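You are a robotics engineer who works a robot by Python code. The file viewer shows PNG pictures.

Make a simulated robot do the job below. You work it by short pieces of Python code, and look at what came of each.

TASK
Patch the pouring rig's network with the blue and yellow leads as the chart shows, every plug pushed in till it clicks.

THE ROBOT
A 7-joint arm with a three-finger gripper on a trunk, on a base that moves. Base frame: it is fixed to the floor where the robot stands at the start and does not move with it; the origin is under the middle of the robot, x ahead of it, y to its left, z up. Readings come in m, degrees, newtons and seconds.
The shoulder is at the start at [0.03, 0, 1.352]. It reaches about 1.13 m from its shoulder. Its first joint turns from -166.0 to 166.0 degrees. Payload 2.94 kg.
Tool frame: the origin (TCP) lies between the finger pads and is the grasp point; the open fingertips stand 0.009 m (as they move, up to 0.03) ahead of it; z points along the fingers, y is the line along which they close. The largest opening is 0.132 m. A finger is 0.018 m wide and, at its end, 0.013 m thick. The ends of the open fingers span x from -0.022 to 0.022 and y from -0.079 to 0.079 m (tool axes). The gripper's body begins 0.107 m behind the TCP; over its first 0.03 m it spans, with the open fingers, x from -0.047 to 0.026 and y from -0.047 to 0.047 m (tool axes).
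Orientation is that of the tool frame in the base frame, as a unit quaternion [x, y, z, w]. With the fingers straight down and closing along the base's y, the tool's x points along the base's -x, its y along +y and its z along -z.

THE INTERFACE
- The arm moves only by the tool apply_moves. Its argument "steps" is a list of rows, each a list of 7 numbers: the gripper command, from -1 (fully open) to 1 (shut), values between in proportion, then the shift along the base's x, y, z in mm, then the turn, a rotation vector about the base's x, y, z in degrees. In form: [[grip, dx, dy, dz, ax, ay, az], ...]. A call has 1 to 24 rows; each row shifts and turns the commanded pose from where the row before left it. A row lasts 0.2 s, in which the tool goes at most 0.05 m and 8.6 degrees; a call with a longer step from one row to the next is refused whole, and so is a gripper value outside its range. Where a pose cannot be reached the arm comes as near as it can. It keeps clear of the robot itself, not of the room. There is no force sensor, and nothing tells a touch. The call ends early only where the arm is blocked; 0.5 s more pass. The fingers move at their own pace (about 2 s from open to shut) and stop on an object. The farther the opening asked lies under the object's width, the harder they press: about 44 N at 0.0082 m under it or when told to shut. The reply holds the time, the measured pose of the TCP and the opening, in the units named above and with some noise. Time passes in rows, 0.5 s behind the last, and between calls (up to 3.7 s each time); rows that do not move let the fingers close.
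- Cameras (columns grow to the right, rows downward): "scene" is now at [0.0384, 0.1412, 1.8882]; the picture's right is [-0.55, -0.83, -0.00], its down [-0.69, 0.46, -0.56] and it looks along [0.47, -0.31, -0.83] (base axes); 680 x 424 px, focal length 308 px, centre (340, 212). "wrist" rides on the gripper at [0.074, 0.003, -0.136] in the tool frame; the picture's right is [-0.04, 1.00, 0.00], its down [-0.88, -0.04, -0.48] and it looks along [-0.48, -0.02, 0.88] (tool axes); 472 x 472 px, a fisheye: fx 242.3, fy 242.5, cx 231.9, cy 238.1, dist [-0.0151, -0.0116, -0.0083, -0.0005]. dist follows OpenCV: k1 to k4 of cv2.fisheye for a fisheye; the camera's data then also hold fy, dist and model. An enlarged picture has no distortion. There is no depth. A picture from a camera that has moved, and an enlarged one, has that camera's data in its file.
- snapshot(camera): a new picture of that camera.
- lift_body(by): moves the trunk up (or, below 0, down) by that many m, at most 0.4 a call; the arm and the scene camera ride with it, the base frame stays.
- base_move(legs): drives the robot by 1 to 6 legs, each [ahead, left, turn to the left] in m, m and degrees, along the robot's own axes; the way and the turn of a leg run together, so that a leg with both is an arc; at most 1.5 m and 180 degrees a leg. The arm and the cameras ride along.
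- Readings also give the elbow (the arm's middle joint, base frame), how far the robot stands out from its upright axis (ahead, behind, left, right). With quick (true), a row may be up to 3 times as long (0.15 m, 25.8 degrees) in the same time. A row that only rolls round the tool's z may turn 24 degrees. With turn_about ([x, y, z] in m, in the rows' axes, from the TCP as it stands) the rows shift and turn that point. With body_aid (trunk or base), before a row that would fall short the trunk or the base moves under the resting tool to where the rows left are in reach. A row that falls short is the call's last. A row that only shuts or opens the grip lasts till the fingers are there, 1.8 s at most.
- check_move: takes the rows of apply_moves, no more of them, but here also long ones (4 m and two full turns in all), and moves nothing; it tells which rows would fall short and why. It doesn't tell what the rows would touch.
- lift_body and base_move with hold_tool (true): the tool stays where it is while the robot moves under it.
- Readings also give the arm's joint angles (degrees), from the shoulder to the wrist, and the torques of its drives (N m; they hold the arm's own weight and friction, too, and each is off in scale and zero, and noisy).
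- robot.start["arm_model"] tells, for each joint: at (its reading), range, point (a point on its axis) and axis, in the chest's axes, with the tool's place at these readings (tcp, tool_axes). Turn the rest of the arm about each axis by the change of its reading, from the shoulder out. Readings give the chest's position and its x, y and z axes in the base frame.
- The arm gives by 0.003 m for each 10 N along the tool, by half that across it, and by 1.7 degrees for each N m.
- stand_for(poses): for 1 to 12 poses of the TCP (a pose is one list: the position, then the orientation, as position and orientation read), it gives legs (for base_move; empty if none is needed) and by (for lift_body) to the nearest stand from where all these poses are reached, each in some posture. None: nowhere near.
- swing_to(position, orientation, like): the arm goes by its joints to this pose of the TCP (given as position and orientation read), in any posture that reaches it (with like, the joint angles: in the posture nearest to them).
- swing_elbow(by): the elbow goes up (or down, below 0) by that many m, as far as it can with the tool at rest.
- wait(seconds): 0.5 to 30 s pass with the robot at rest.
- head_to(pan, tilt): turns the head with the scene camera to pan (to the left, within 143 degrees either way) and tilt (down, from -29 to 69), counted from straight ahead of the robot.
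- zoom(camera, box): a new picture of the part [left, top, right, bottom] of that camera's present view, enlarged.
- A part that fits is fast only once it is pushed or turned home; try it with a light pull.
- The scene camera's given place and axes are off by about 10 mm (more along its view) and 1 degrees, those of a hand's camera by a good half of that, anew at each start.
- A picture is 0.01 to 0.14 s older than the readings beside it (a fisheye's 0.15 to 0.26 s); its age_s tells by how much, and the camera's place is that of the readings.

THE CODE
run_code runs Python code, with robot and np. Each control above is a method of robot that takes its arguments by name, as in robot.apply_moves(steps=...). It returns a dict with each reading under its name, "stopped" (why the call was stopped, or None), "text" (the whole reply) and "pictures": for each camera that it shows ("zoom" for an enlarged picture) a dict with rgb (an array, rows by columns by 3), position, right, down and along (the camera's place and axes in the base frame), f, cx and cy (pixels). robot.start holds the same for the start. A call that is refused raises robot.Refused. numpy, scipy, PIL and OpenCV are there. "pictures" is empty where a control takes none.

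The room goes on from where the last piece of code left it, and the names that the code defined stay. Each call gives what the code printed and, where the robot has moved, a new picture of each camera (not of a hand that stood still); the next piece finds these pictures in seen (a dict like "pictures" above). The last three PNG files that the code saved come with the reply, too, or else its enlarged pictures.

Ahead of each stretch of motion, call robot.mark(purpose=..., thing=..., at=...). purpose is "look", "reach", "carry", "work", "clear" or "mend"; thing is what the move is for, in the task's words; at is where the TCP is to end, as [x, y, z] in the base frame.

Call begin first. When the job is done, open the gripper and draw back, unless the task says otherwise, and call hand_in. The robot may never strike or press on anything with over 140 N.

Request:
begin()

```text
The code runs in /workdir/runs/start0.
clock: 0.0
position: [0.1155, -0.5039, 1.2876]
orientation: [0.0, 1.0, 0.001, -0.001]
opening: 0.1319
joint angles: [80.6, 5.5, 17.2, 102.8, 0.0, 54.4, -80.6]
joint torques: [0.3, -19.55, -19.75, -11.82, 0.01, 0.18, 0.07]
elbow: [0.0506, -0.1434, 1.7667]
trunk travel left (down, up): [-0.416, 0.124]
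robot x, y, heading: [0.0025, 0.0001, -0.4]
stands out: [0.27, 0.27, 0.27, 0.591]
chest position: [0.001, -0.003, 1.3512]
chest axes: [[1.0, 0.0, -0.0011], [0.0, 1.0, 0.0025], [0.0011, -0.0025, 1.0]]
head pan, tilt: [-33.6, 55.8]
at 0 s; pictures: scene, wrist
```

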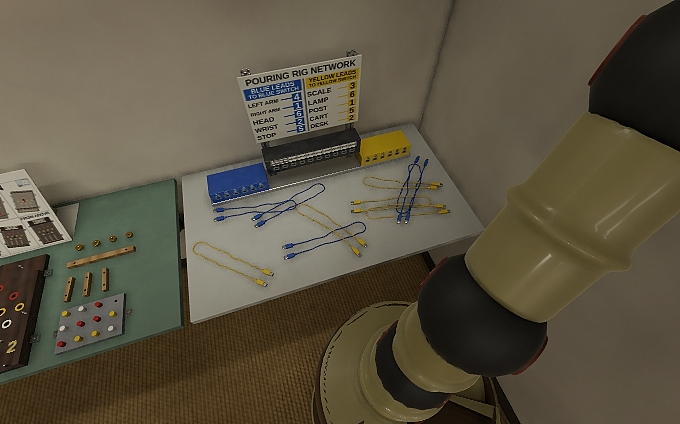

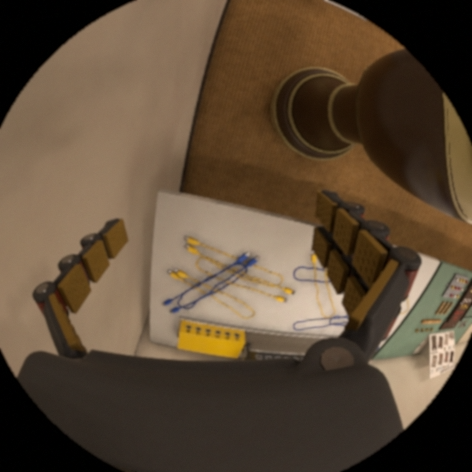

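```python
import json
print({k:(v if k!='pictures' else None) for k,v in robot.start.items()})
from PIL import Image
def save(p,name): Image.fromarray(p['rgb']).save(name)
for i,b in enumerate([[230,45,380,150],[200,120,420,215],[180,150,470,310]]):
    r=robot.zoom(camera='scene',box=b)
    p=r['pictures']['zoom']; print({k:v for k,v in p.items() if k!='rgb'},p['rgb'].shape)
    save(p,f'z{i}.png')
```

```text
{'stopped': None, 'text': 'clock: 0.0\nposition: [0.1155, -0.5039, 1.2876]\norientation: [0.0, 1.0, 0.001, -0.001]\nopening: 0.1319\njoint angles: [80.6, 5.5, 17.2, 102.8, 0.0, 54.4, -80.6]\njoint torques: [0.3, -19.55, -19.75, -11.82, 0.01, 0.18, 0.07]\nelbow: [0.0506, -0.1434, 1.7667]\ntrunk travel left (down, up): [-0.416, 0.124]\nrobot x, y, heading: [0.0025, 0.0001, -0.4]\nstands out: [0.27, 0.27, 0.27, 0.591]\nchest position: [0.001, -0.003, 1.3512]\nchest axes: [[1.0, 0.0, -0.0011], [0.0, 1.0, 0.0025], [0.0011, -0.0025, 1.0]]\nhead pan, tilt: [-33.6, 55.8]', 'clock': 0.0, 'position': [0.1155, -0.5039, 1.2876], 'orientation': [0.0, 1.0, 0.001, -0.001], 'opening': 0.1319, 'joint angles': [80.6, 5.5, 17.2, 102.8, 0.0, 54.4, -80.6], 'joint torques': [0.3, -19.55, -19.75, -11.82, 0.01, 0.18, 0.07], 'elbow': [0.0506, -0.1434, 1.7667], 'trunk travel left (down, up)': [-0.416, 0.124], 'robot x, y, heading': [0.0025, 0.0001, -0.4], 'stands out': [0.27, 0.27, 0.27, 0.591], 'chest position': [0.001, -0.003, 1.3512], 'chest axes': [[1.0, 0.0, -0.0011], [0.0, 1.0, 0.0025], [0.0011, -0.0025, 1.0]], 'head pan, tilt': [-33.6, 55.8], 'pictures': None, 'arm_model': {'at': [80.57, 5.49, 17.22, 102.82, -0.01, 54.39, -80.57], 'range': [[-164.0, 164.0], [-84.0, 118.0], [-26.0, 95.0], [2.0, 147.0], [-164.0, 164.0], [-115.0, 115.0], [-172.0, 172.0]], 'point': [[0.0287, 0.0029, -0.1769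], [0.0285, 0.0033, 0.0011], [0.0318, -0.0172, 0.2237], [0.052, -0.1397, 0.4143], [0.0736, -0.2697, 0.3717], [0.1112, -0.4955, 0.2092], [0.1113, -0.4958, 0.1392]], 'axis': [[0.0011, -0.0025, -1.0], [0.9865, 0.1638, 0.0007], [0.9865, 0.1638, 0.0007], [0.9865, 0.1638, 0.0007], [0.1339, -0.8043, -0.579], [0.9865, 0.1639, 0.0005], [0.0011, -0.0039, -1.0]], 'slides': [False, False, False, False, False, False, False], 'tcp': [0.1115, -0.4965, -0.0588], 'tool_axes': [[-1.0, 0.0, -0.0011], [0.0, 1.0, -0.0039], [0.0011, -0.0039, -1.0]]}}
{'position': array([0.0384, 0.1412, 1.8882]), 'right': array([-0.5536, -0.8328, -0.0014]), 'down': array([-0.6895,  0.4594, -0.56  ]), 'along': array([ 0.467 , -0.309 , -0.8285]), 'f': 1241.8, 'cx': 481.3, 'cy': 674.4, 'age_s': 0.024} (424, 680, 3)
{'position': array([0.0384, 0.1412, 1.8882]), 'right': array([-0.5536, -0.8328, -0.0014]), 'down': array([-0.6895,  0.4594, -0.56  ]), 'along': array([ 0.467 , -0.309 , -0.8285]), 'f': 950.5, 'cx': 432.7, 'cy': 349.5, 'age_s': 0.024} (424, 680, 3)
{'position': array([0.0384, 0.1412, 1.8882]), 'right': array([-0.5536, -0.8328, -0.0014]), 'down': array([-0.6895,  0.4594, -0.56  ]), 'along': array([ 0.467 , -0.309 , -0.8285]), 'f': 721.1, 'cx': 375.2, 'cy': 169.8, 'age_s': 0.024} (424, 680, 3)
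at 0 s; pictures: z0.png, z1.png, z2.png
```

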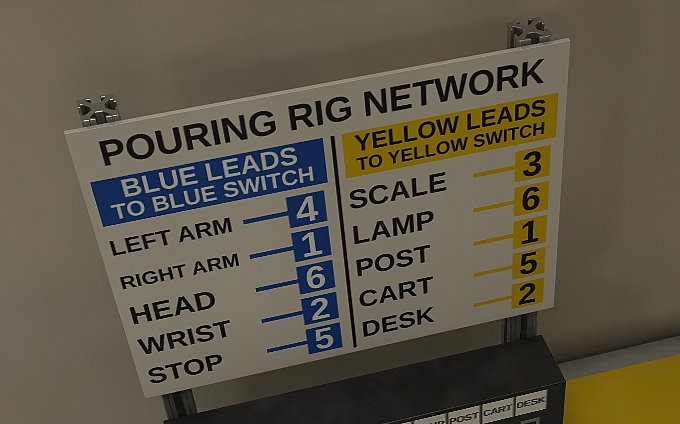

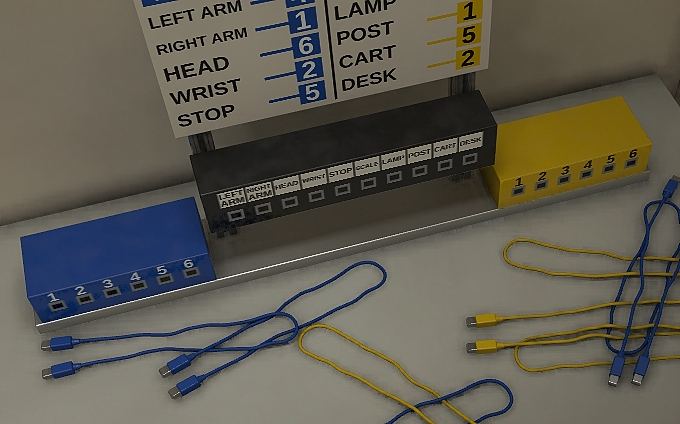

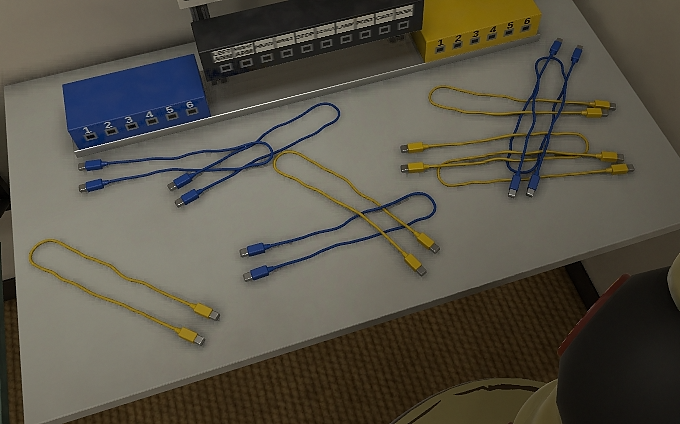

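```python
def zoom(box,name,cam='scene'):
    r=robot.zoom(camera=cam,box=box)
    p=r['pictures']['zoom']; save(p,name); return p
Z={}
Z['blue']=zoom([195,150,308,220],'z0.png')
Z['panel']=zoom([255,120,368,190],'z1.png')
Z['yel']=zoom([340,120,453,190],'z2.png')
```

```text
at 0 s; pictures: z0.png, z1.png, z2.png
```

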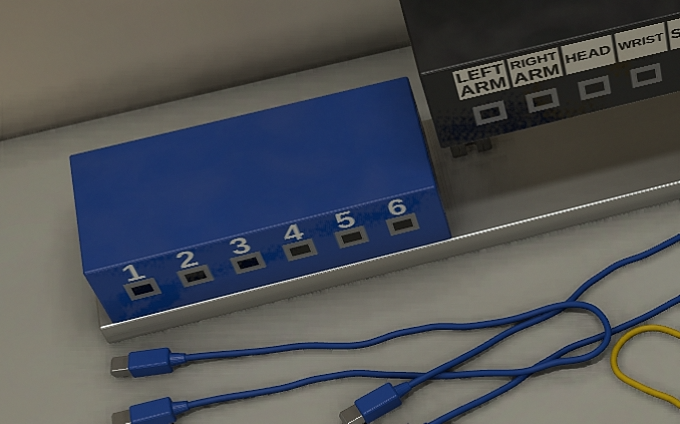

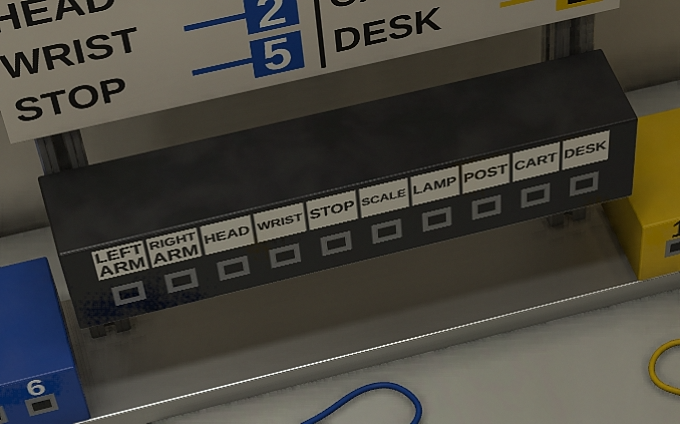

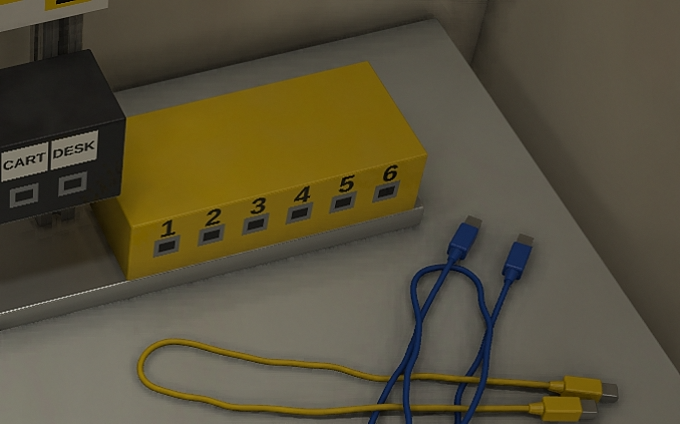

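```python
Z['l1']=zoom([205,175,330,250],'z0.png')
Z['l2']=zoom([245,215,375,295],'z1.png')
Z['l3']=zoom([340,150,465,230],'z2.png')
```

```text
at 0 s; pictures: z0.png, z1.png, z2.png
```

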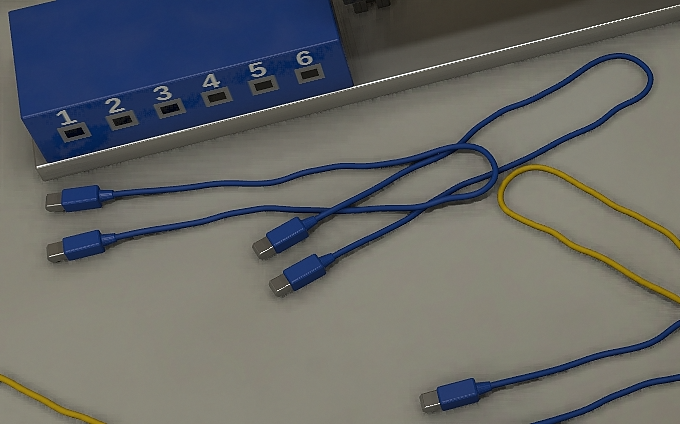

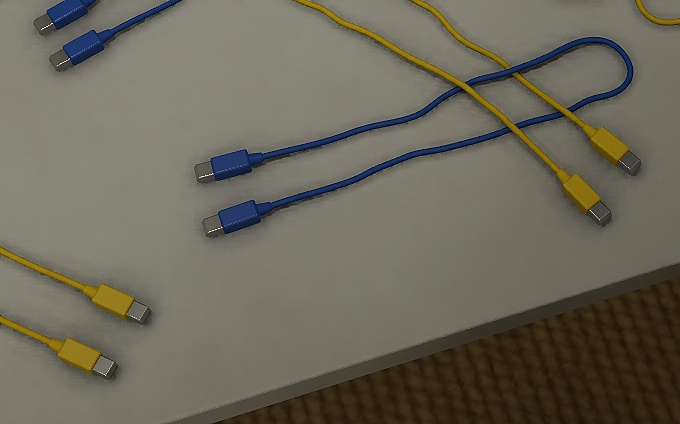

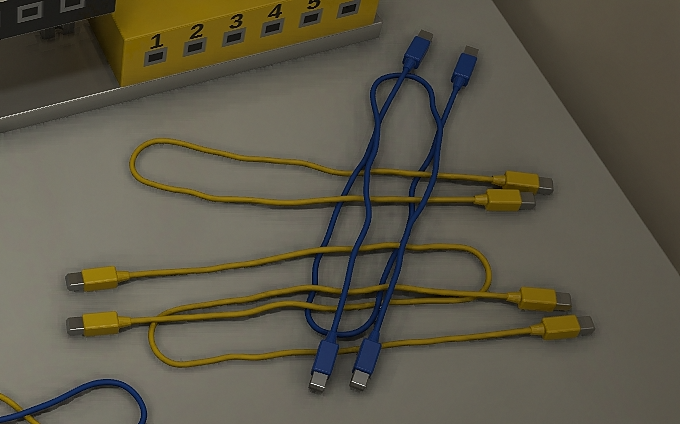

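```python
S0=robot.start['pictures']
print({k:v for k,v in S0['wrist'].items() if k!='rgb'})
W={}
W['a']=zoom([150,210,310,370],'z0.png','wrist')
W['b']=zoom([140,170,380,410],'z1.png','wrist')
for k in W: print({a:v for a,v in W[k].items() if a!='rgb'},W[k]['rgb'].shape)
```

```text
{'position': array([ 0.0421, -0.5012,  1.4253]), 'right': array([4.280e-02, 9.991e-01, 9.000e-04]), 'down': array([ 0.8794, -0.0382,  0.4745]), 'along': array([ 0.4741, -0.0195, -0.8802]), 'f': 242.3, 'cx': 231.9, 'cy': 238.1, 'fy': 242.5, 'dist': array([-0.0151, -0.0116, -0.0083, -0.0005]), 'model': 'fisheye', 'age_s': 0.239}
{'position': array([ 0.0421, -0.5012,  1.4253]), 'right': array([4.280e-02, 9.991e-01, 9.000e-04]), 'down': array([ 0.8794, -0.0382,  0.4745]), 'along': array([ 0.4741, -0.0195, -0.8802]), 'f': 608.1, 'cx': 241.9, 'cy': 77.9, 'age_s': 0.239} (472, 472, 3)
{'position': array([ 0.0421, -0.5012,  1.4253]), 'right': array([4.280e-02, 9.991e-01, 9.000e-04]), 'down': array([ 0.8794, -0.0382,  0.4745]), 'along': array([ 0.4741, -0.0195, -0.8802]), 'f': 325.5, 'cx': 164.0, 'cy': 112.2, 'age_s': 0.239} (472, 472, 3)
at 0 s; pictures: z0.png, z1.png
```

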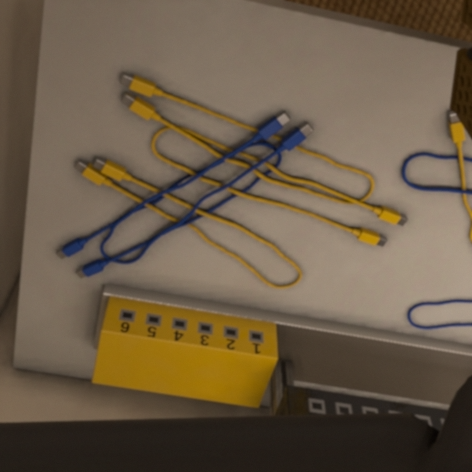

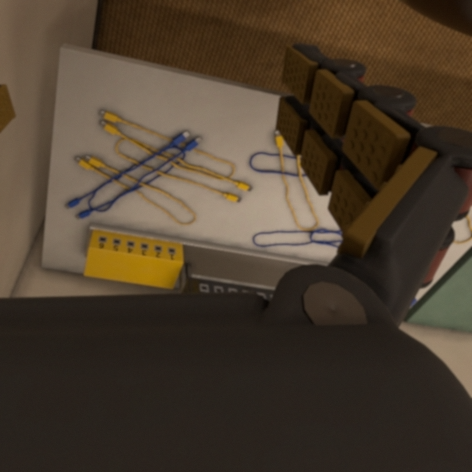

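```python
import cv2
from scipy.spatial.transform import Rotation as Rot
np.set_printoptions(precision=4,suppress=True,linewidth=150)
def ray(p,u,v):
    if p.get('model')=='fisheye':
        K=np.array([[p['f'],0,p['cx']],[0,p['fy'],p['cy']],[0,0,1.]])
        x,y=cv2.fisheye.undistortPoints(np.array([[[u,v]]],float),K,np.array(p['dist'],float))[0,0]
    else:
        x,y=(u-p['cx'])/p['f'],(v-p['cy'])/p.get('fy',p['f'])
    d=np.array(p['along'])+x*np.array(p['right'])+y*np.array(p['down'])
    return np.array(p['position'],float),d/np.linalg.norm(d)
def proj(p,P):
    P=np.atleast_2d(P)-np.array(p['position'])
    c=np.stack([P@np.array(p['right']),P@np.array(p['down']),P@np.array(p['along'])],1)
    if p.get('model')=='fisheye':
        r=np.hypot(c[:,0],c[:,1]); th=np.arctan2(r,c[:,2]); k=p['dist']
        td=th*(1+k[0]*th**2+k[1]*th**4+k[2]*th**6+k[3]*th**8)
        return np.stack([p['cx']+p['f']*td*c[:,0]/r,p['cy']+p['fy']*td*c[:,1]/r],1)
    return np.stack([p['cx']+p['f']*c[:,0]/c[:,2],p['cy']+p['f']*c[:,1]/c[:,2]],1)
def tri(rays):
    A=np.zeros((3,3));b=np.zeros(3)
    for o,d in rays:
        M=np.eye(3)-np.outer(d,d);A+=M;b+=M@o
    P=np.linalg.solve(A,b)
    return P,[np.linalg.norm(np.cross(P-o,d)) for o,d in rays]
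def onz(p,u,v,z):
    o,d=ray(p,u,v);return o+d*(z-o[2])/d[2]
for n,a,b in [('y1',(Z['yel'],167,246),(W['a'],256,337)),('y6',(Z['yel'],386,191),(W['a'],128,316)),
  ('ytopfrontR',(Z['yel'],427,154),(W['a'],100,333)),('ytopbackR',(Z['yel'],368,61),(W['a'],93,383)),
  ('desk',(Z['yel'],73,183),(W['a'],318,407)),
  ('plugB1',(Z['l3'],417,53),(W['a'],73,247)),('plugB2',(Z['l3'],464,69),(W['a'],93,268)),
  ('plugY',(Z['l3'],100,279),(W['a'],370,237)),('plugY',(Z['l3'],100,323),(W['a'],390,216)),('plugY',(Z['l3'],561,328),(W['a'],143,86))]:
    print(n,*tri([ray(*a),ray(*b)]))
```

```text
y1 [ 0.7968 -0.5156  0.8308] [np.float64(0.006780462232805681), np.float64(0.006780462232805415)]
y6 [ 0.7511 -0.6978  0.8261] [np.float64(0.007464178522465749), np.float64(0.007464178522465387)]
ytopfrontR [ 0.7476 -0.7307  0.8541] [np.float64(0.0053558938077120114), np.float64(0.00535589380771196)]
ytopbackR [ 0.8536 -0.758   0.8562] [np.float64(0.006787004829464584), np.float64(0.006787004829465183)]
desk [ 0.8151 -0.4358  0.9274] [np.float64(0.00615147625016523), np.float64(0.006151476250165426)]
plugB1 [ 0.7475 -0.8113  0.696 ] [np.float64(0.01385587010869032), np.float64(0.013855870108690143)]
plugB2 [ 0.6307 -0.7222  0.8455] [np.float64(0.003055737515096546), np.float64(0.0030557375150963855)]
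plugY [ 0.6465 -0.3521  0.7946] [np.float64(0.00738479847899661), np.float64(0.007384798478996549)]
plugY [ 0.6107 -0.327   0.7941] [np.float64(0.0075605038567651784), np.float64(0.007560503856765015)]
plugY [ 0.4013 -0.6384  0.7871] [np.float64(0.008913373094980514), np.float64(0.008913373094980475)]
at 0 s; pictures: none, as the robot has not moved
```

```python
sc=S0['scene']
zt=0.785
for n,uv in [('FL',(190,322)),('FR',(483,233)),('BL',(182,176)),('BR',(412,124))]:
    print(n,onz(sc,*uv,zt))
for n,k,uv,z in [('b1','blue',(142,290),.83),('b6','blue',(403,225),.83),('p1','panel',(129,293),.927),('p10','panel',(584,184),.927),('y1','yel',(167,246),.83),('y6','yel',(386,191),.83)]:
    print(n,onz(Z[k],*uv,z))
def ortho(p,c,ex,ey,w,h,res):
    # image: right=ex, down=ey, centre c
    nx,ny=int(w/res),int(h/res)
    a,b=np.meshgrid((np.arange(nx)-nx/2)*res,(np.arange(ny)-ny/2)*res)
    P=np.array(c)+a[...,None]*np.array(ex)+b[...,None]*np.array(ey)
    uv=proj(p,P.reshape(-1,3)).reshape(ny,nx,2).astype(np.float32)
    return cv2.remap(p['rgb'],uv[...,0],uv[...,1],cv2.INTER_CUBIC)
pz=zoom([170,110,490,330],'z0.png')
im=ortho(pz,[0.65,-0.2,zt],[0,-1,0],[-1,0,0],1.5,1.0,0.0015)
Image.fromarray(im).save('z0.png')
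a=zoom([275,237,315,262],'z1.png')
b=zoom([385,205,425,230],'z2.png')
print(a['f'],a['rgb'].shape)
```

```text
FL [0.5646 0.4219 0.785 ]
FR [ 0.245  -0.7045  0.785 ]
BL [1.2428 0.2355 0.785 ]
BR [ 0.9207 -0.9074  0.785 ]
b1 [0.9841 0.1396 0.83  ]
b6 [ 0.9348 -0.041   0.83  ]
p1 [ 0.9099 -0.1179  0.927 ]
p10 [ 0.8215 -0.4408  0.927 ]
y1 [ 0.8045 -0.5222  0.83  ]
y6 [ 0.7557 -0.7027  0.83  ]
4920.2 (424, 680, 3)
at 0 s; pictures: z0.png, z1.png, z2.png
```

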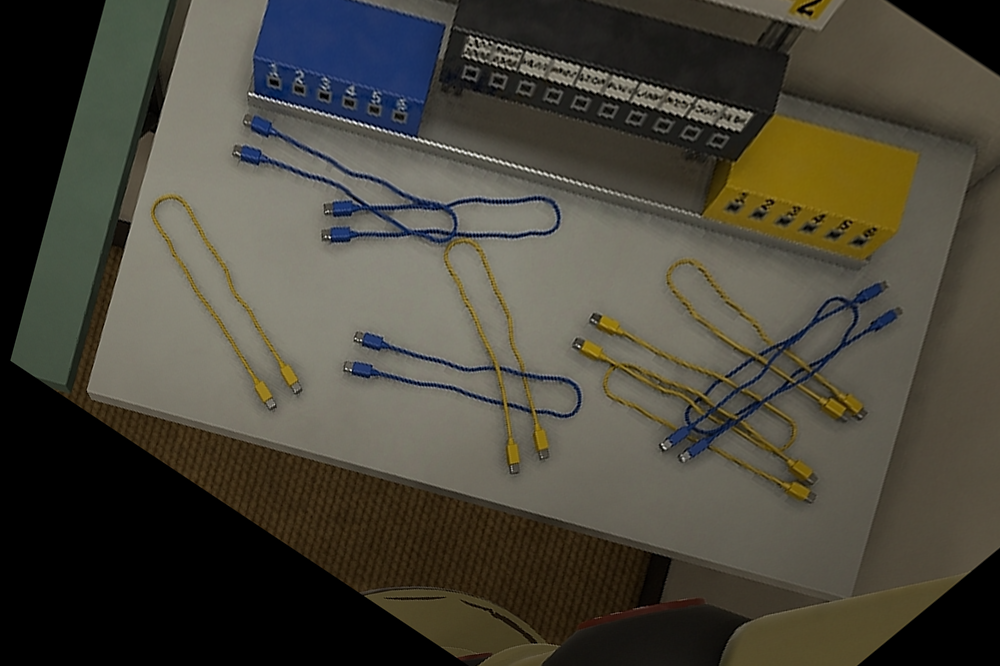

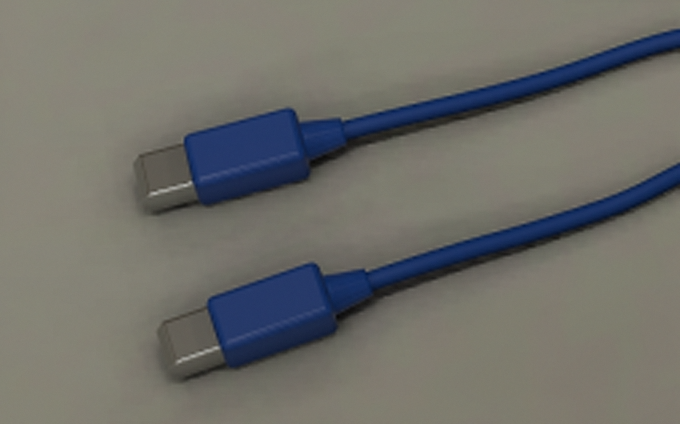

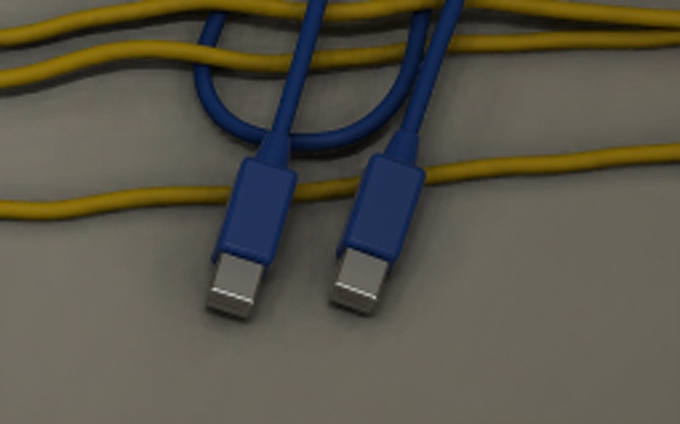

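```python
a=zoom([230,20,470,260],'z0.png','wrist')
b=zoom([290,230,560,424],'z1.png')
c=zoom([208,185,238,204],'z2.png')
```

```text
at 0 s; pictures: z0.png, z1.png, z2.png
```

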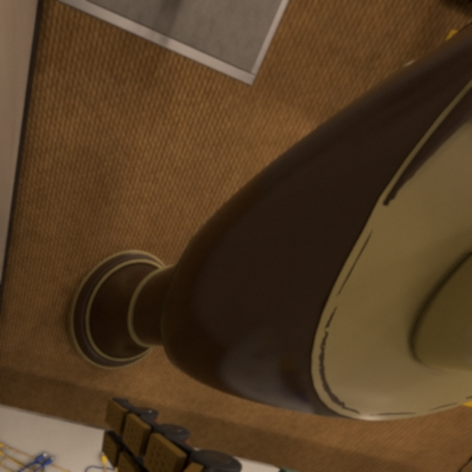

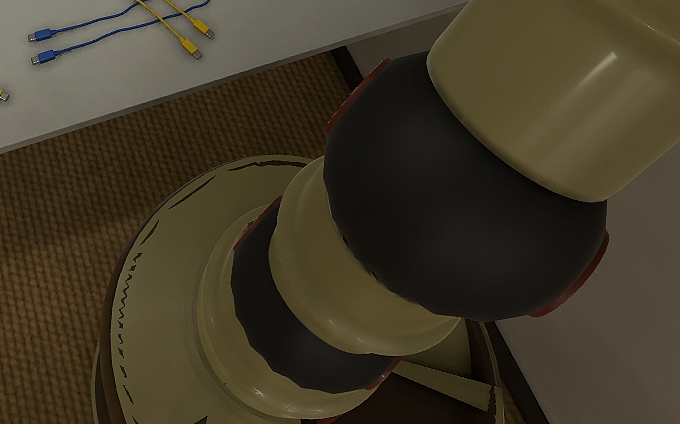

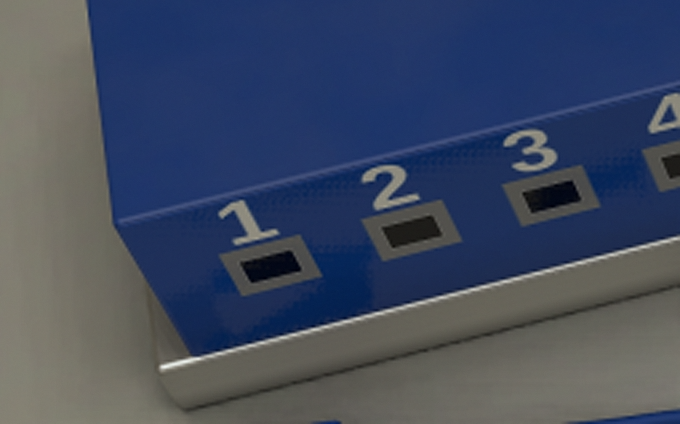

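```python
def closest_axis(p,u,v):
    o,d=ray(p,u,v); t=-(o[:2]@d[:2])/(d[:2]@d[:2]); P=o+t*d; return np.round([np.hypot(*P[:2]),P[2]],3),np.round(P,3)
for uv in [(100,368),(150,346),(168,358),(190,380),(230,397),(280,408),(330,415),(380,419),(430,413),(465,404)]:
    print(uv,closest_axis(a,*uv))
for uv in [(110,252),(165,267),(180,255),(220,205),(280,155),(350,105),(420,58),(465,30)]:
    print(uv,closest_axis(a,*uv))
AM=robot.start['arm_model']
def fk(q):
    # chest frame
    T=np.eye(4);pts=[]
    for i in range(7):
        ax=np.array(AM['axis'][i]);pt=np.array(AM['point'][i])
        pts.append(T[:3,:3]@pt+T[:3,3])
        R=Rot.from_rotvec(ax/np.linalg.norm(ax)*np.radians(q[i]-AM['at'][i])).as_matrix()
        M=np.eye(4);M[:3,:3]=R;M[:3,3]=pt-R@pt;T=T@M
    return T[:3,:3]@np.array(AM['tcp'])+T[:3,3],T[:3,:3]@np.array(AM['tool_axes']).T,pts
print(fk([0,0,0,0,0,0,0]))
```

```text
(100, 368) (array([0.275, 0.247]), array([ 0.242, -0.13 ,  0.247]))
(150, 346) (array([0.122, 0.508]), array([ 0.12 , -0.02 ,  0.508]))
(168, 358) (array([0.151, 0.669]), array([ 0.147, -0.033,  0.669]))
(190, 380) (array([0.194, 0.837]), array([ 0.185, -0.06 ,  0.837]))
(230, 397) (array([0.203, 0.979]), array([ 0.192, -0.066,  0.979]))
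(280, 408) (array([0.194, 1.073]), array([ 0.185, -0.06 ,  1.073]))
(330, 415) (array([0.183, 1.132]), array([ 0.175, -0.052,  1.132]))
(380, 419) (array([0.171, 1.173]), array([ 0.165, -0.045,  1.173]))
(430, 413) (array([0.152, 1.197]), array([ 0.149, -0.034,  1.197]))
(465, 404) (array([0.137, 1.207]), array([ 0.134, -0.026,  1.207]))
(110, 252) (array([0.278, 0.344]), array([-0.218, -0.173,  0.344]))
(165, 267) (array([0.131, 0.546]), array([-0.123, -0.045,  0.546]))
(180, 255) (array([0.143, 0.631]), array([-0.133, -0.052,  0.631]))
(220, 205) (array([0.196, 0.806]), array([-0.173, -0.091,  0.806]))
(280, 155) (array([0.208, 0.931]), array([-0.182, -0.102,  0.931]))
(350, 105) (array([0.209, 1.011]), array([-0.182, -0.102,  1.011]))
(420, 58) (array([0.207, 1.062]), array([-0.181, -0.101,  1.062]))
(465, 30) (array([0.205, 1.086]), array([-0.179, -0.099,  1.086]))
(array([0.0272, 0.0062, 1.1291]), array([[ 1.    ,  0.    , -0.0011],
       [-0.    ,  1.    ,  0.0024],
       [ 0.0011, -0.0024,  1.    ]]), [array([ 0.0287,  0.0029, -0.1769]), array([0.0285, 0.0033, 0.0011]), array([0.0283, 0.0039, 0.2247]), array([0.0696, 0.0045, 0.4484]), array([0.0278, 0.0048, 0.5804]), array([0.0275, 0.0055, 0.8611]), array([0.0274, 0.0057, 0.9311])])
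at 0 s; pictures: none, as the robot has not moved
```

```python
wr=S0['wrist']
th=np.radians(-15.2); E=np.array([np.cos(th),np.sin(th),0]); L=np.array([-np.sin(th),np.cos(th),0]); UP=np.array([0,0,1.])
def el(P): P=np.array(P); return np.array([P@E,P@L,P[2]])
def W3(e,l,z): return e*E+l*L+z*UP
P,r=tri([ray(sc,483,233),ray(W['b'],61,45)]);print('FR',P,el(P),r)
P,r=tri([ray(Z['yel'],438,19),ray(W['a'],14,367)]);print('BR',P,el(P),r)
for uv in [(427,252),(516,420)]: print('wall',el(onz(sc,*uv,0)))
for uv in [(182,190),(228,5)]: print('wallw',el(onz(wr,*uv,0)))
print('edge',el(onz(W['b'],280,97,.785)),el(onz(W['b'],61,45,.785)))
a=zoom([375,160,455,210],'z0.png')
b=zoom([365,185,445,235],'z1.png')
c=zoom([255,185,335,235],'z2.png')
r=robot.snapshot(camera='wrist'); print(r.keys(), r['text'])
```

```text
FR [ 0.2446 -0.732   0.7441] [ 0.428  -0.6422  0.7441] [np.float64(0.008190608633625002), np.float64(0.008190608633625106)]
BR [ 0.9302 -0.9218  0.7693] [ 1.1394 -0.6457  0.7693] [np.float64(0.007676995326832345), np.float64(0.00767699532683237)]
wall [ 0.7122 -0.7123  0.    ]
wall [-0.2823 -0.6996  0.    ]
wallw [ 0.6592 -0.6781  0.    ]
wallw [-0.5859 -0.6661  0.    ]
edge [ 0.4161 -0.1574  0.785 ] [ 0.4045 -0.6317  0.785 ]
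dict_keys(['stopped', 'text', 'taken', 'pictures']) taken
at 0 s; pictures: z0.png, z1.png, z2.png
```

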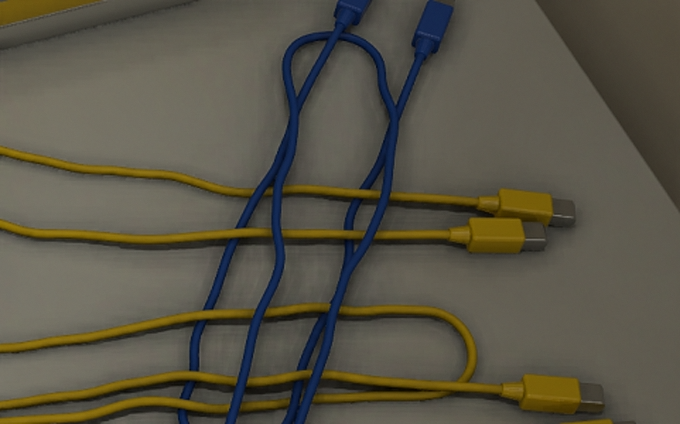

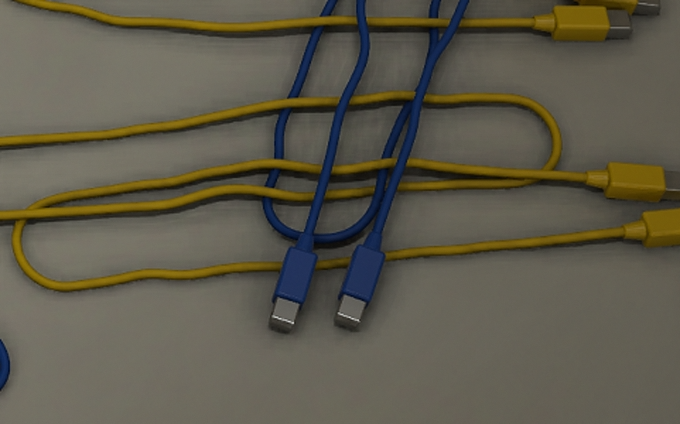

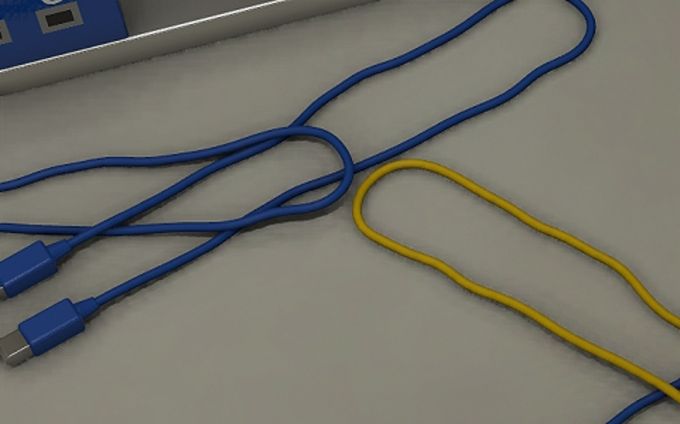

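```python
tgt=W3(0.17,-0.04,0); print(tgt)
robot.mark(purpose='reach',thing='the leads and the rig',at=[0.1155+tgt[0],-0.5039+tgt[1],1.12])
r=robot.base_move(legs=[[float(tgt[0]),float(tgt[1]),0]]); print(r['text'])
r=robot.lift_body(by=-0.17); print(r['text'])
r=robot.head_to(pan=-18,tilt=52); print(r['text'])
```

```text
[ 0.1536 -0.0832  0.    ]
clock: 2.2
position: [0.2692, -0.5877, 1.2871]
orientation: [0.001, 1.0, 0.002, -0.002]
opening: 0.1319
joint angles: [80.5, 5.6, 17.2, 102.7, -0.1, 54.5, -80.4]
joint torques: [1.14, -20.3, -19.92, -11.31, 0.04, 0.18, 0.02]
elbow: [0.2088, -0.2279, 1.7651]
trunk travel left (down, up): [-0.416, 0.124]
robot x, y, heading: [0.1552, -0.089, -0.0]
stands out: [0.27, 0.297, 0.27, 0.592]
chest position: [0.1556, -0.0875, 1.3517]
chest axes: [[1.0, -0.0014, -0.0017], [0.0014, 1.0, 0.0031], [0.0017, -0.0031, 1.0]]
head pan, tilt: [-33.6, 55.8]
clock: 4.9
position: [0.2689, -0.5884, 1.119]
orientation: [0.001, 1.0, 0.001, -0.001]
opening: 0.1319
joint angles: [80.4, 5.5, 17.6, 102.5, -0.1, 54.4, -80.4]
joint torques: [0.71, -19.14, -19.74, -11.65, -0.02, 0.17, 0.03]
elbow: [0.2079, -0.2286, 1.5955]
trunk travel left (down, up): [-0.246, 0.294]
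robot x, y, heading: [0.1551, -0.089, -0.0]
stands out: [0.27, 0.297, 0.27, 0.591]
chest position: [0.155, -0.0876, 1.1815]
chest axes: [[1.0, -0.0014, -0.0011], [0.0014, 1.0, 0.0023], [0.0011, -0.0023, 1.0]]
head pan, tilt: [-33.6, 55.8]
clock: 6.0
position: [0.2679, -0.5872, 1.1176]
orientation: [0.001, 1.0, 0.001, -0.001]
opening: 0.1319
joint angles: [80.5, 5.5, 17.6, 102.5, -0.1, 54.3, -80.5]
joint torques: [0.19, -19.5, -19.84, -11.76, 0.02, 0.2, 0.07]
elbow: [0.2072, -0.2295, 1.593]
trunk travel left (down, up): [-0.246, 0.294]
robot x, y, heading: [0.1551, -0.089, -0.0]
stands out: [0.27, 0.297, 0.27, 0.592]
chest position: [0.155, -0.0878, 1.1814]
chest axes: [[1.0, -0.0014, -0.0011], [0.0014, 1.0, 0.0025], [0.0011, -0.0025, 1.0]]
head pan, tilt: [-18.1, 52.0]
at 6 s; pictures: scene, wrist
```

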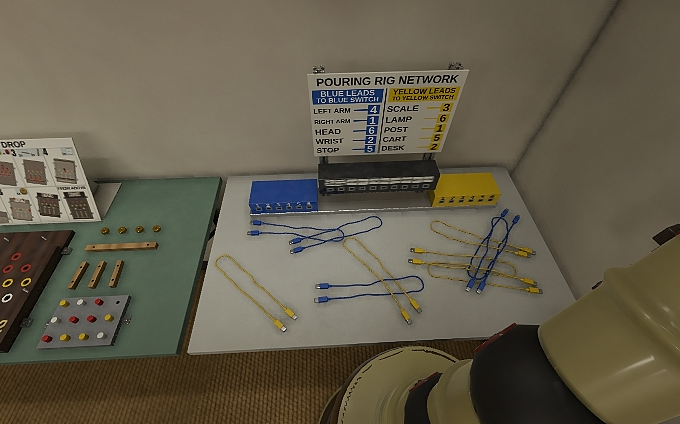

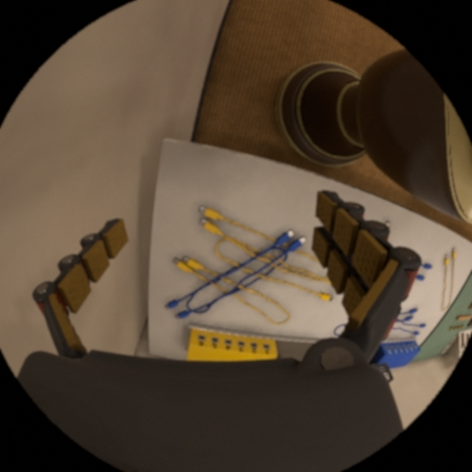

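```python
S1={k:v for k,v in seen.items()}
print({k:v for k,v in S1['scene'].items() if k!='rgb'})
def zraw(cam,box):
    return robot.zoom(camera=cam,box=[float(x) for x in box])['pictures']['zoom']
def zat(cam,P,w,base=None):
    base=base or robot.snapshot(camera=cam)['pictures'][cam]
    u,v=proj(base,P)[0]
    H,Wd=base['rgb'].shape[:2]; h=w*H/Wd
    u=np.clip(u,w/2,Wd-w/2);v=np.clip(v,h/2,H-h/2)
    return zraw(cam,[u-w/2,v-h/2,u+w/2,v+h/2])
for i in range(4):
    p=zraw('wrist',[190,300,290,400]); print(p['position'],p['along'],p['f'],p['cx'],p['cy'])
a=zraw('wrist',[185,300,285,400]);save(a,'z0.png')
b=zraw('wrist',[290,170,430,310]);save(b,'z1.png')
c=zraw('wrist',[20,200,160,340]);save(c,'z2.png')
```

```text
{'position': array([0.206 , 0.0755, 1.7252]), 'right': array([-0.3119, -0.9501, -0.002 ]), 'down': array([-0.7489,  0.2471, -0.6148]), 'along': array([ 0.5847, -0.1902, -0.7886]), 'f': 307.5, 'cx': 340.0, 'cy': 212.0, 'age_s': 0.022}
[ 0.1945 -0.5851  1.2539] [ 0.4732 -0.0181 -0.8807] 841.0 199.9 -220.0
[ 0.1945 -0.5851  1.2539] [ 0.4732 -0.0181 -0.8807] 841.0 199.9 -220.0
[ 0.1945 -0.5851  1.2539] [ 0.4732 -0.0181 -0.8807] 841.0 199.9 -220.0
[ 0.1945 -0.5851  1.2539] [ 0.4732 -0.0181 -0.8807] 841.0 199.9 -220.0
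at 6 s; pictures: z0.png, z1.png, z2.png
```

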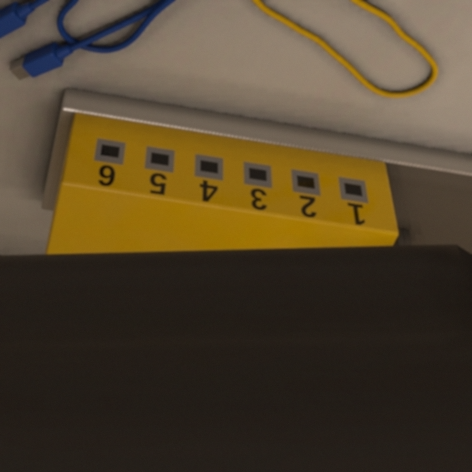

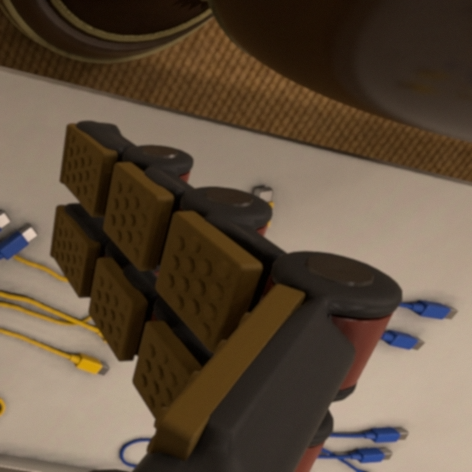

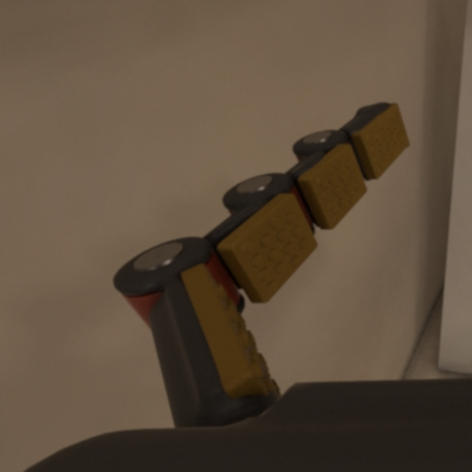

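```python
WY1=a
sc1=S1['scene']
ZS={}
for n,P in [('blue',W3(.913,.30,.83)),('pl',W3(.913,.05,.927)),('pr',W3(.913,-.14,.927)),('yel',W3(.913,-.385,.83))]:
    ZS[n]=zat('scene',P,80,sc1)
ims=[ortho(ZS[n],P,-L,-UP,0.26,0.09,0.00025) for n,P in [('blue',W3(.913,.30,.83)),('pl',W3(.913,.05,.927)),('pr',W3(.913,-.14,.927)),('yel',W3(.913,-.385,.83))]]
Image.fromarray(np.vstack(ims)).save('z0.png')
```

```text
at 6 s; pictures: z0.png
```

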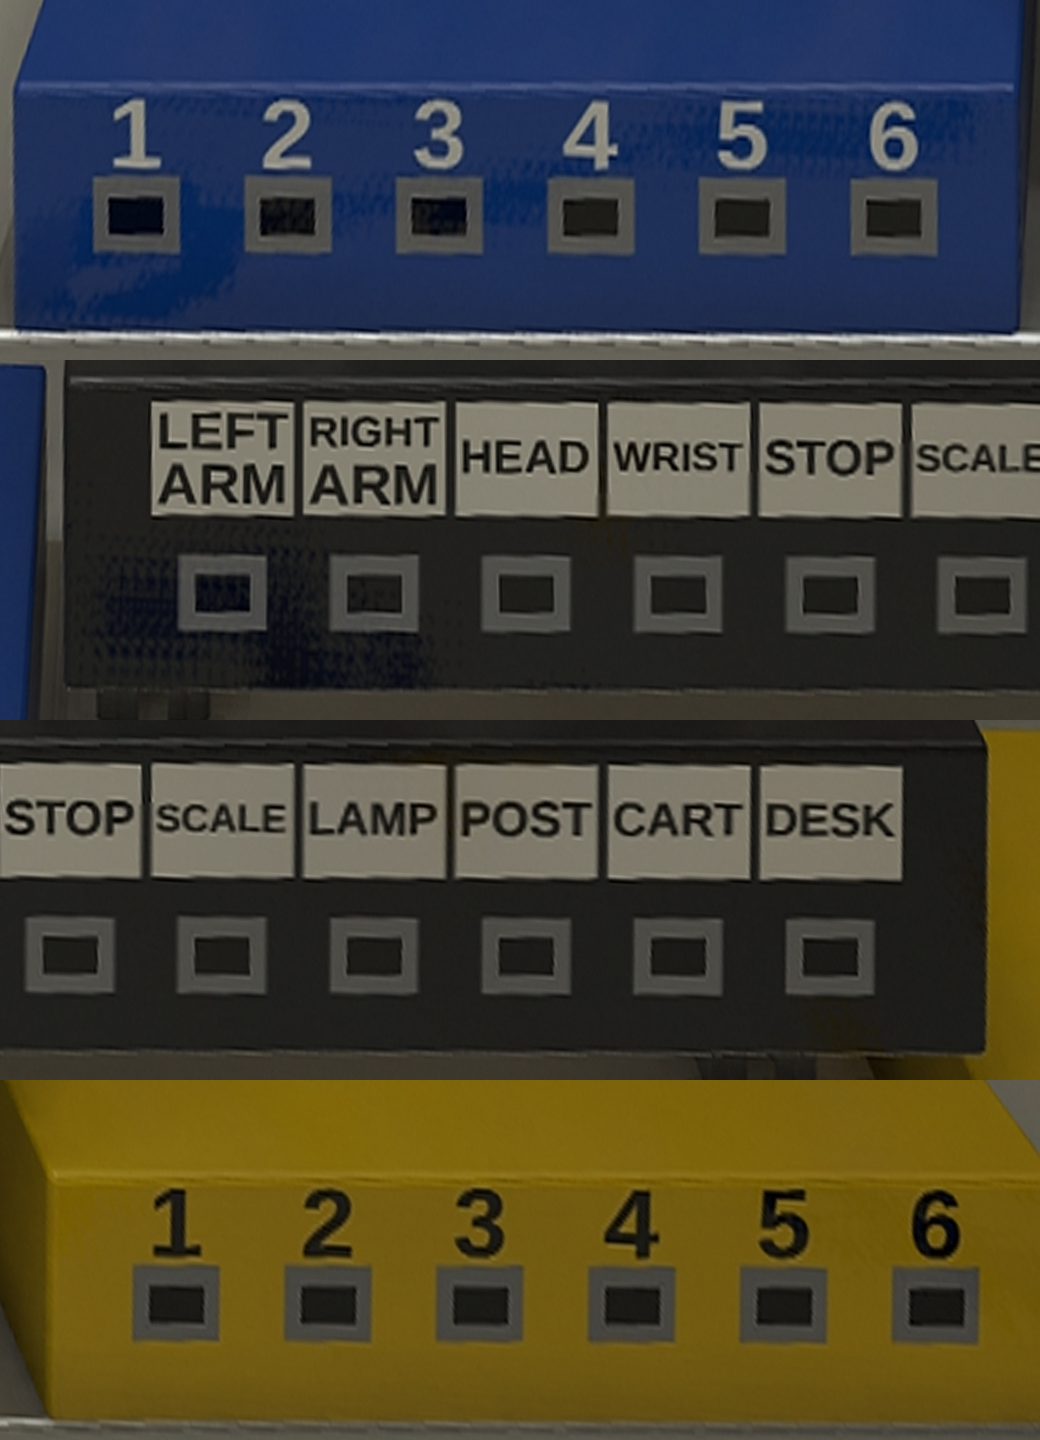

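```python
R0=np.diag([-1.,1,-1])
def RH(h,pitch=0,roll=0):
    # h: heading of the plug (tool -x) from the rig's inward normal; pitch>0: nose up ; roll about plug axis
    return Rot.from_euler('z',th+np.radians(h)).as_matrix()@Rot.from_euler('y',-pitch,degrees=True).as_matrix()@Rot.from_euler('x',roll,degrees=True).as_matrix()@R0
def G(w): return float(np.clip(1-2*w/0.132,-1,1))
class St: pass
C=St(); C.P=np.array([0.2687,-0.5878,1.118]); C.R=Rot.from_quat([0.0005,1,0.001,-0.001]).as_matrix(); C.g=-1.; C.h=15.2
from scipy.interpolate import CubicSpline, PchipInterpolator
def plan(wps,vmax=0.04,wmax=8.0,ease=True,nmin=1):
    """wps: list of (P,h,g) or (P,h,g,pitch,roll); heading is followed continuously (no wrap)"""
    p0,r0=getattr(C,'pitch',0),getattr(C,'roll',0)
    K=[np.r_[C.P,C.h,C.g,p0,r0]]
    for w in wps:
        K.append(np.r_[w[0],w[1],w[2],(w[3] if len(w)>3 else 0),(w[4] if len(w)>4 else 0)])
    K=np.array(K)
    def cost(D): return np.maximum(np.linalg.norm(D[:,:3],axis=1)/vmax,np.linalg.norm(D[:,[3,5,6]],axis=1)/wmax)
    s=np.r_[0,np.cumsum(np.maximum(cost(np.diff(K,axis=0)),1e-3))]
    f=PchipInterpolator(s,K,axis=0)
    ss=np.linspace(0,s[-1],600);Q=f(ss);a=np.r_[0,np.cumsum(cost(np.diff(Q,axis=0))+1e-9)]
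    n=max(nmin,int(np.ceil(a[-1]-1e-4)))
    wts=np.ones(n)
    if ease and n>=3:
        n+=1;wts=np.ones(n);wts[0]=.55;wts[-1]=.45
    t=np.cumsum(wts)/wts.sum()*a[-1]
    Q=f(np.interp(t,a,ss));Q[-1]=K[-1]
    rows=[];P=C.P.copy();R=C.R.copy()
    for q in Q:
        Rn=RH(q[3],q[5],q[6]);rv=np.degrees(Rot.from_matrix(Rn@R.T).as_rotvec())
        rows.append([float(np.clip(q[4],-1,1))]+[float(x) for x in (q[:3]-P)*1000]+[float(x) for x in rv]);P=q[:3];R=Rn
    return rows,Q
LOG=[]
def report(r):
    Pm=np.array(r['position']);Rm=Rot.from_quat(r['orientation']).as_matrix()
    d=el(Pm-C.P)*1000;dr=el(np.degrees(Rot.from_matrix(Rm@C.R.T).as_rotvec()))
    print(f"t={r['clock']} cmd elz={el(C.P)} h={C.h:.1f} err_mm={np.round(d,1)} rot={np.round(dr,2)} open={r['opening']} stop={r['stopped']} q={r['joint angles']} trunk={r['chest position'][2]}")
    LOG.append((C.P.copy(),C.R.copy(),Pm,Rm,r['joint angles'],r['joint torques']))
def run(rows,Q):
    for i in range(0,len(rows),24):
        r=robot.apply_moves(steps=rows[i:i+24]);q=Q[min(i+23,len(rows)-1)]
        C.P=q[:3].copy();C.h=q[3];C.g=q[4];C.pitch=q[5];C.roll=q[6];C.R=RH(q[3],q[5],q[6]);C.r=r
        report(r)
        if r['stopped']: print(r['text']);raise RuntimeError('stopped')
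    return r
def go(wps,**k): return run(*plan(wps,**k))
def chk(wps,**k):
    rows,Q=plan(wps,**k)
    if len(rows)>24:
        idx=np.unique(np.linspace(0,len(Q)-1,24).round().astype(int));rows=[];P=C.P;R=C.R
        for q in Q[idx]:
            Rn=RH(q[3],q[5],q[6]);rows.append([float(q[4])]+[float(x) for x in (q[:3]-P)*1000]+[float(x) for x in np.degrees(Rot.from_matrix(Rn@R.T).as_rotvec())]);P=q[:3];R=Rn
    r=robot.check_move(steps=rows);print(len(Q),'rows:',r['text']);return r
def mark(p,t,P): robot.mark(purpose=p,thing=t,at=[round(float(x),4) for x in P])
g0=G(0.030)
chk([(W3(.66,-.17,1.08),20,g0),(W3(.76,.17,1.0),45,g0),(W3(.84,.405,.9),80,g0),(W3(.84,.405,.81),80,g0),(W3(.885,.392,.86),0,g0),(W3(.885,0,.96),0,g0),(W3(.885,-.48,.86),0,g0),(W3(.85,-.56,.81),-45,g0)])
ZS['left']=zat('scene',W3(.8,.3,.785),113,sc1)
Image.fromarray(ortho(ZS['left'],W3(.8,.3,.79),-L,-E,0.36,0.26,0.0004)).save('z0.png')
```

```text
69 rows: every row is in reach
at 6 s; pictures: scene, wrist, z0.png
```

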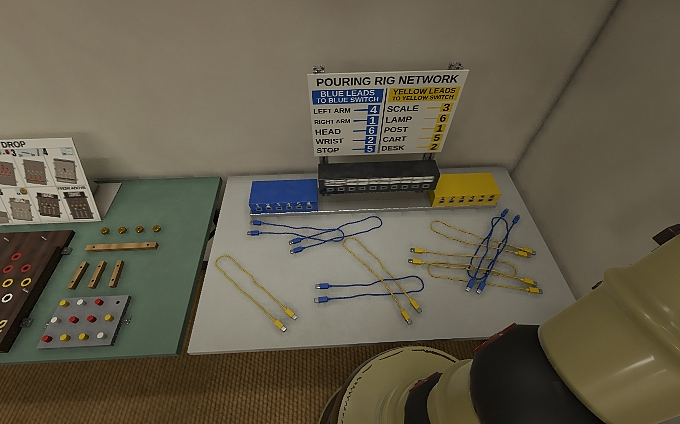

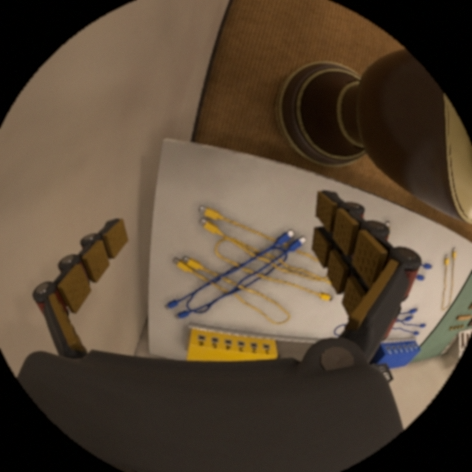

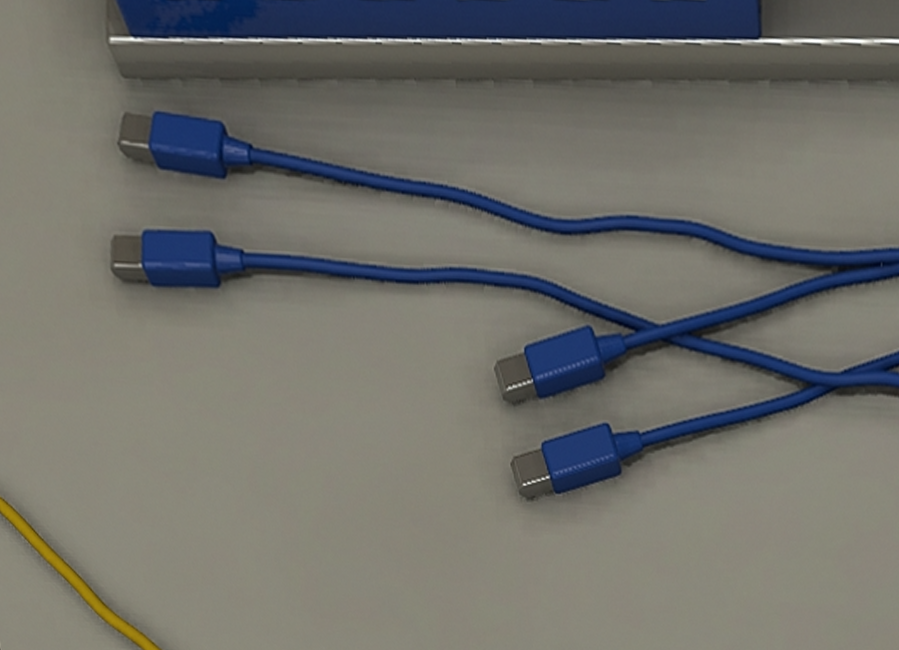

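```python
VIEWS=[]  # each: dict(cmdP,cmdR,pics)
def keep(pics,tag=''):
    VIEWS.append(dict(P=C.P.copy(),R=C.R.copy(),pics=pics,tag=tag))
keep([WY1],'stand')
mark('reach','blue lead, first plug',W3(.873,.405,.81))
r=go([(W3(.66,-.17,1.08),15,g0)])
```

```text
t=9.7 cmd elz=[ 0.66 -0.17  1.08] h=15.0 err_mm=[-2.4 -0.6  0.1] rot=[-0.25  0.05  0.09] open=0.03 stop=None q=[31.9, 2.5, 21.5, 107.7, -0.1, 48.3, -31.6] trunk=1.1828
at 10 s; pictures: scene, wrist
```

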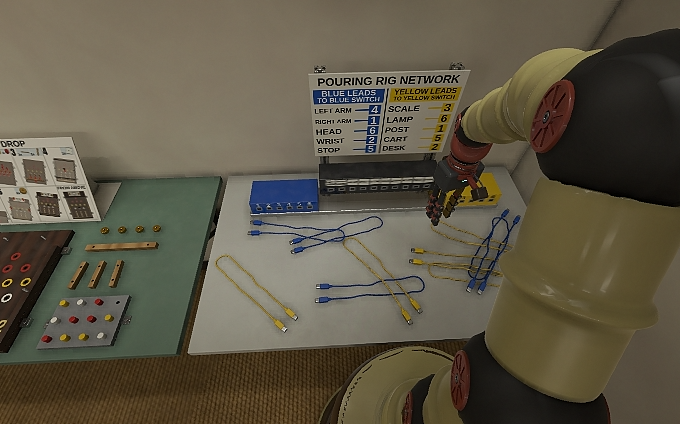

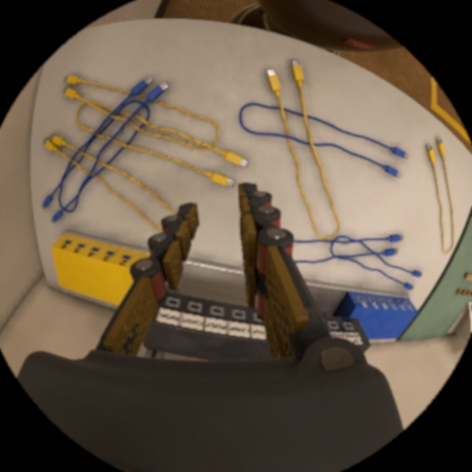

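```python
wb=seen['wrist']; sb=seen['scene']
pics=[zraw('wrist',b) for b in ([50,210,150,310],[150,260,250,360],[200,265,300,365],[335,270,425,360])]
keep(pics,'wp1')
print([ (p['position'],p['f']) for p in pics], wb['position'])
Image.fromarray(np.vstack([np.hstack([p['rgb'] for p in pics[:2]]),np.hstack([p['rgb'] for p in pics[2:]])])).save('z0.png')
GS1=zraw('scene',[395,150,515,230]);save(GS1,'z1.png')
GW1=zraw('wrist',[150,160,300,310]);save(GW1,'z2.png')
```

```text
[(array([ 0.5164, -0.3339,  1.2181]), 728.6), (array([ 0.5164, -0.3339,  1.2181]), 963.7), (array([ 0.5164, -0.3339,  1.2181]), 964.8), (array([ 0.5164, -0.3339,  1.2181]), 600.3)] [ 0.5164 -0.3339  1.2181]
at 10 s; pictures: z0.png, z1.png, z2.png
```

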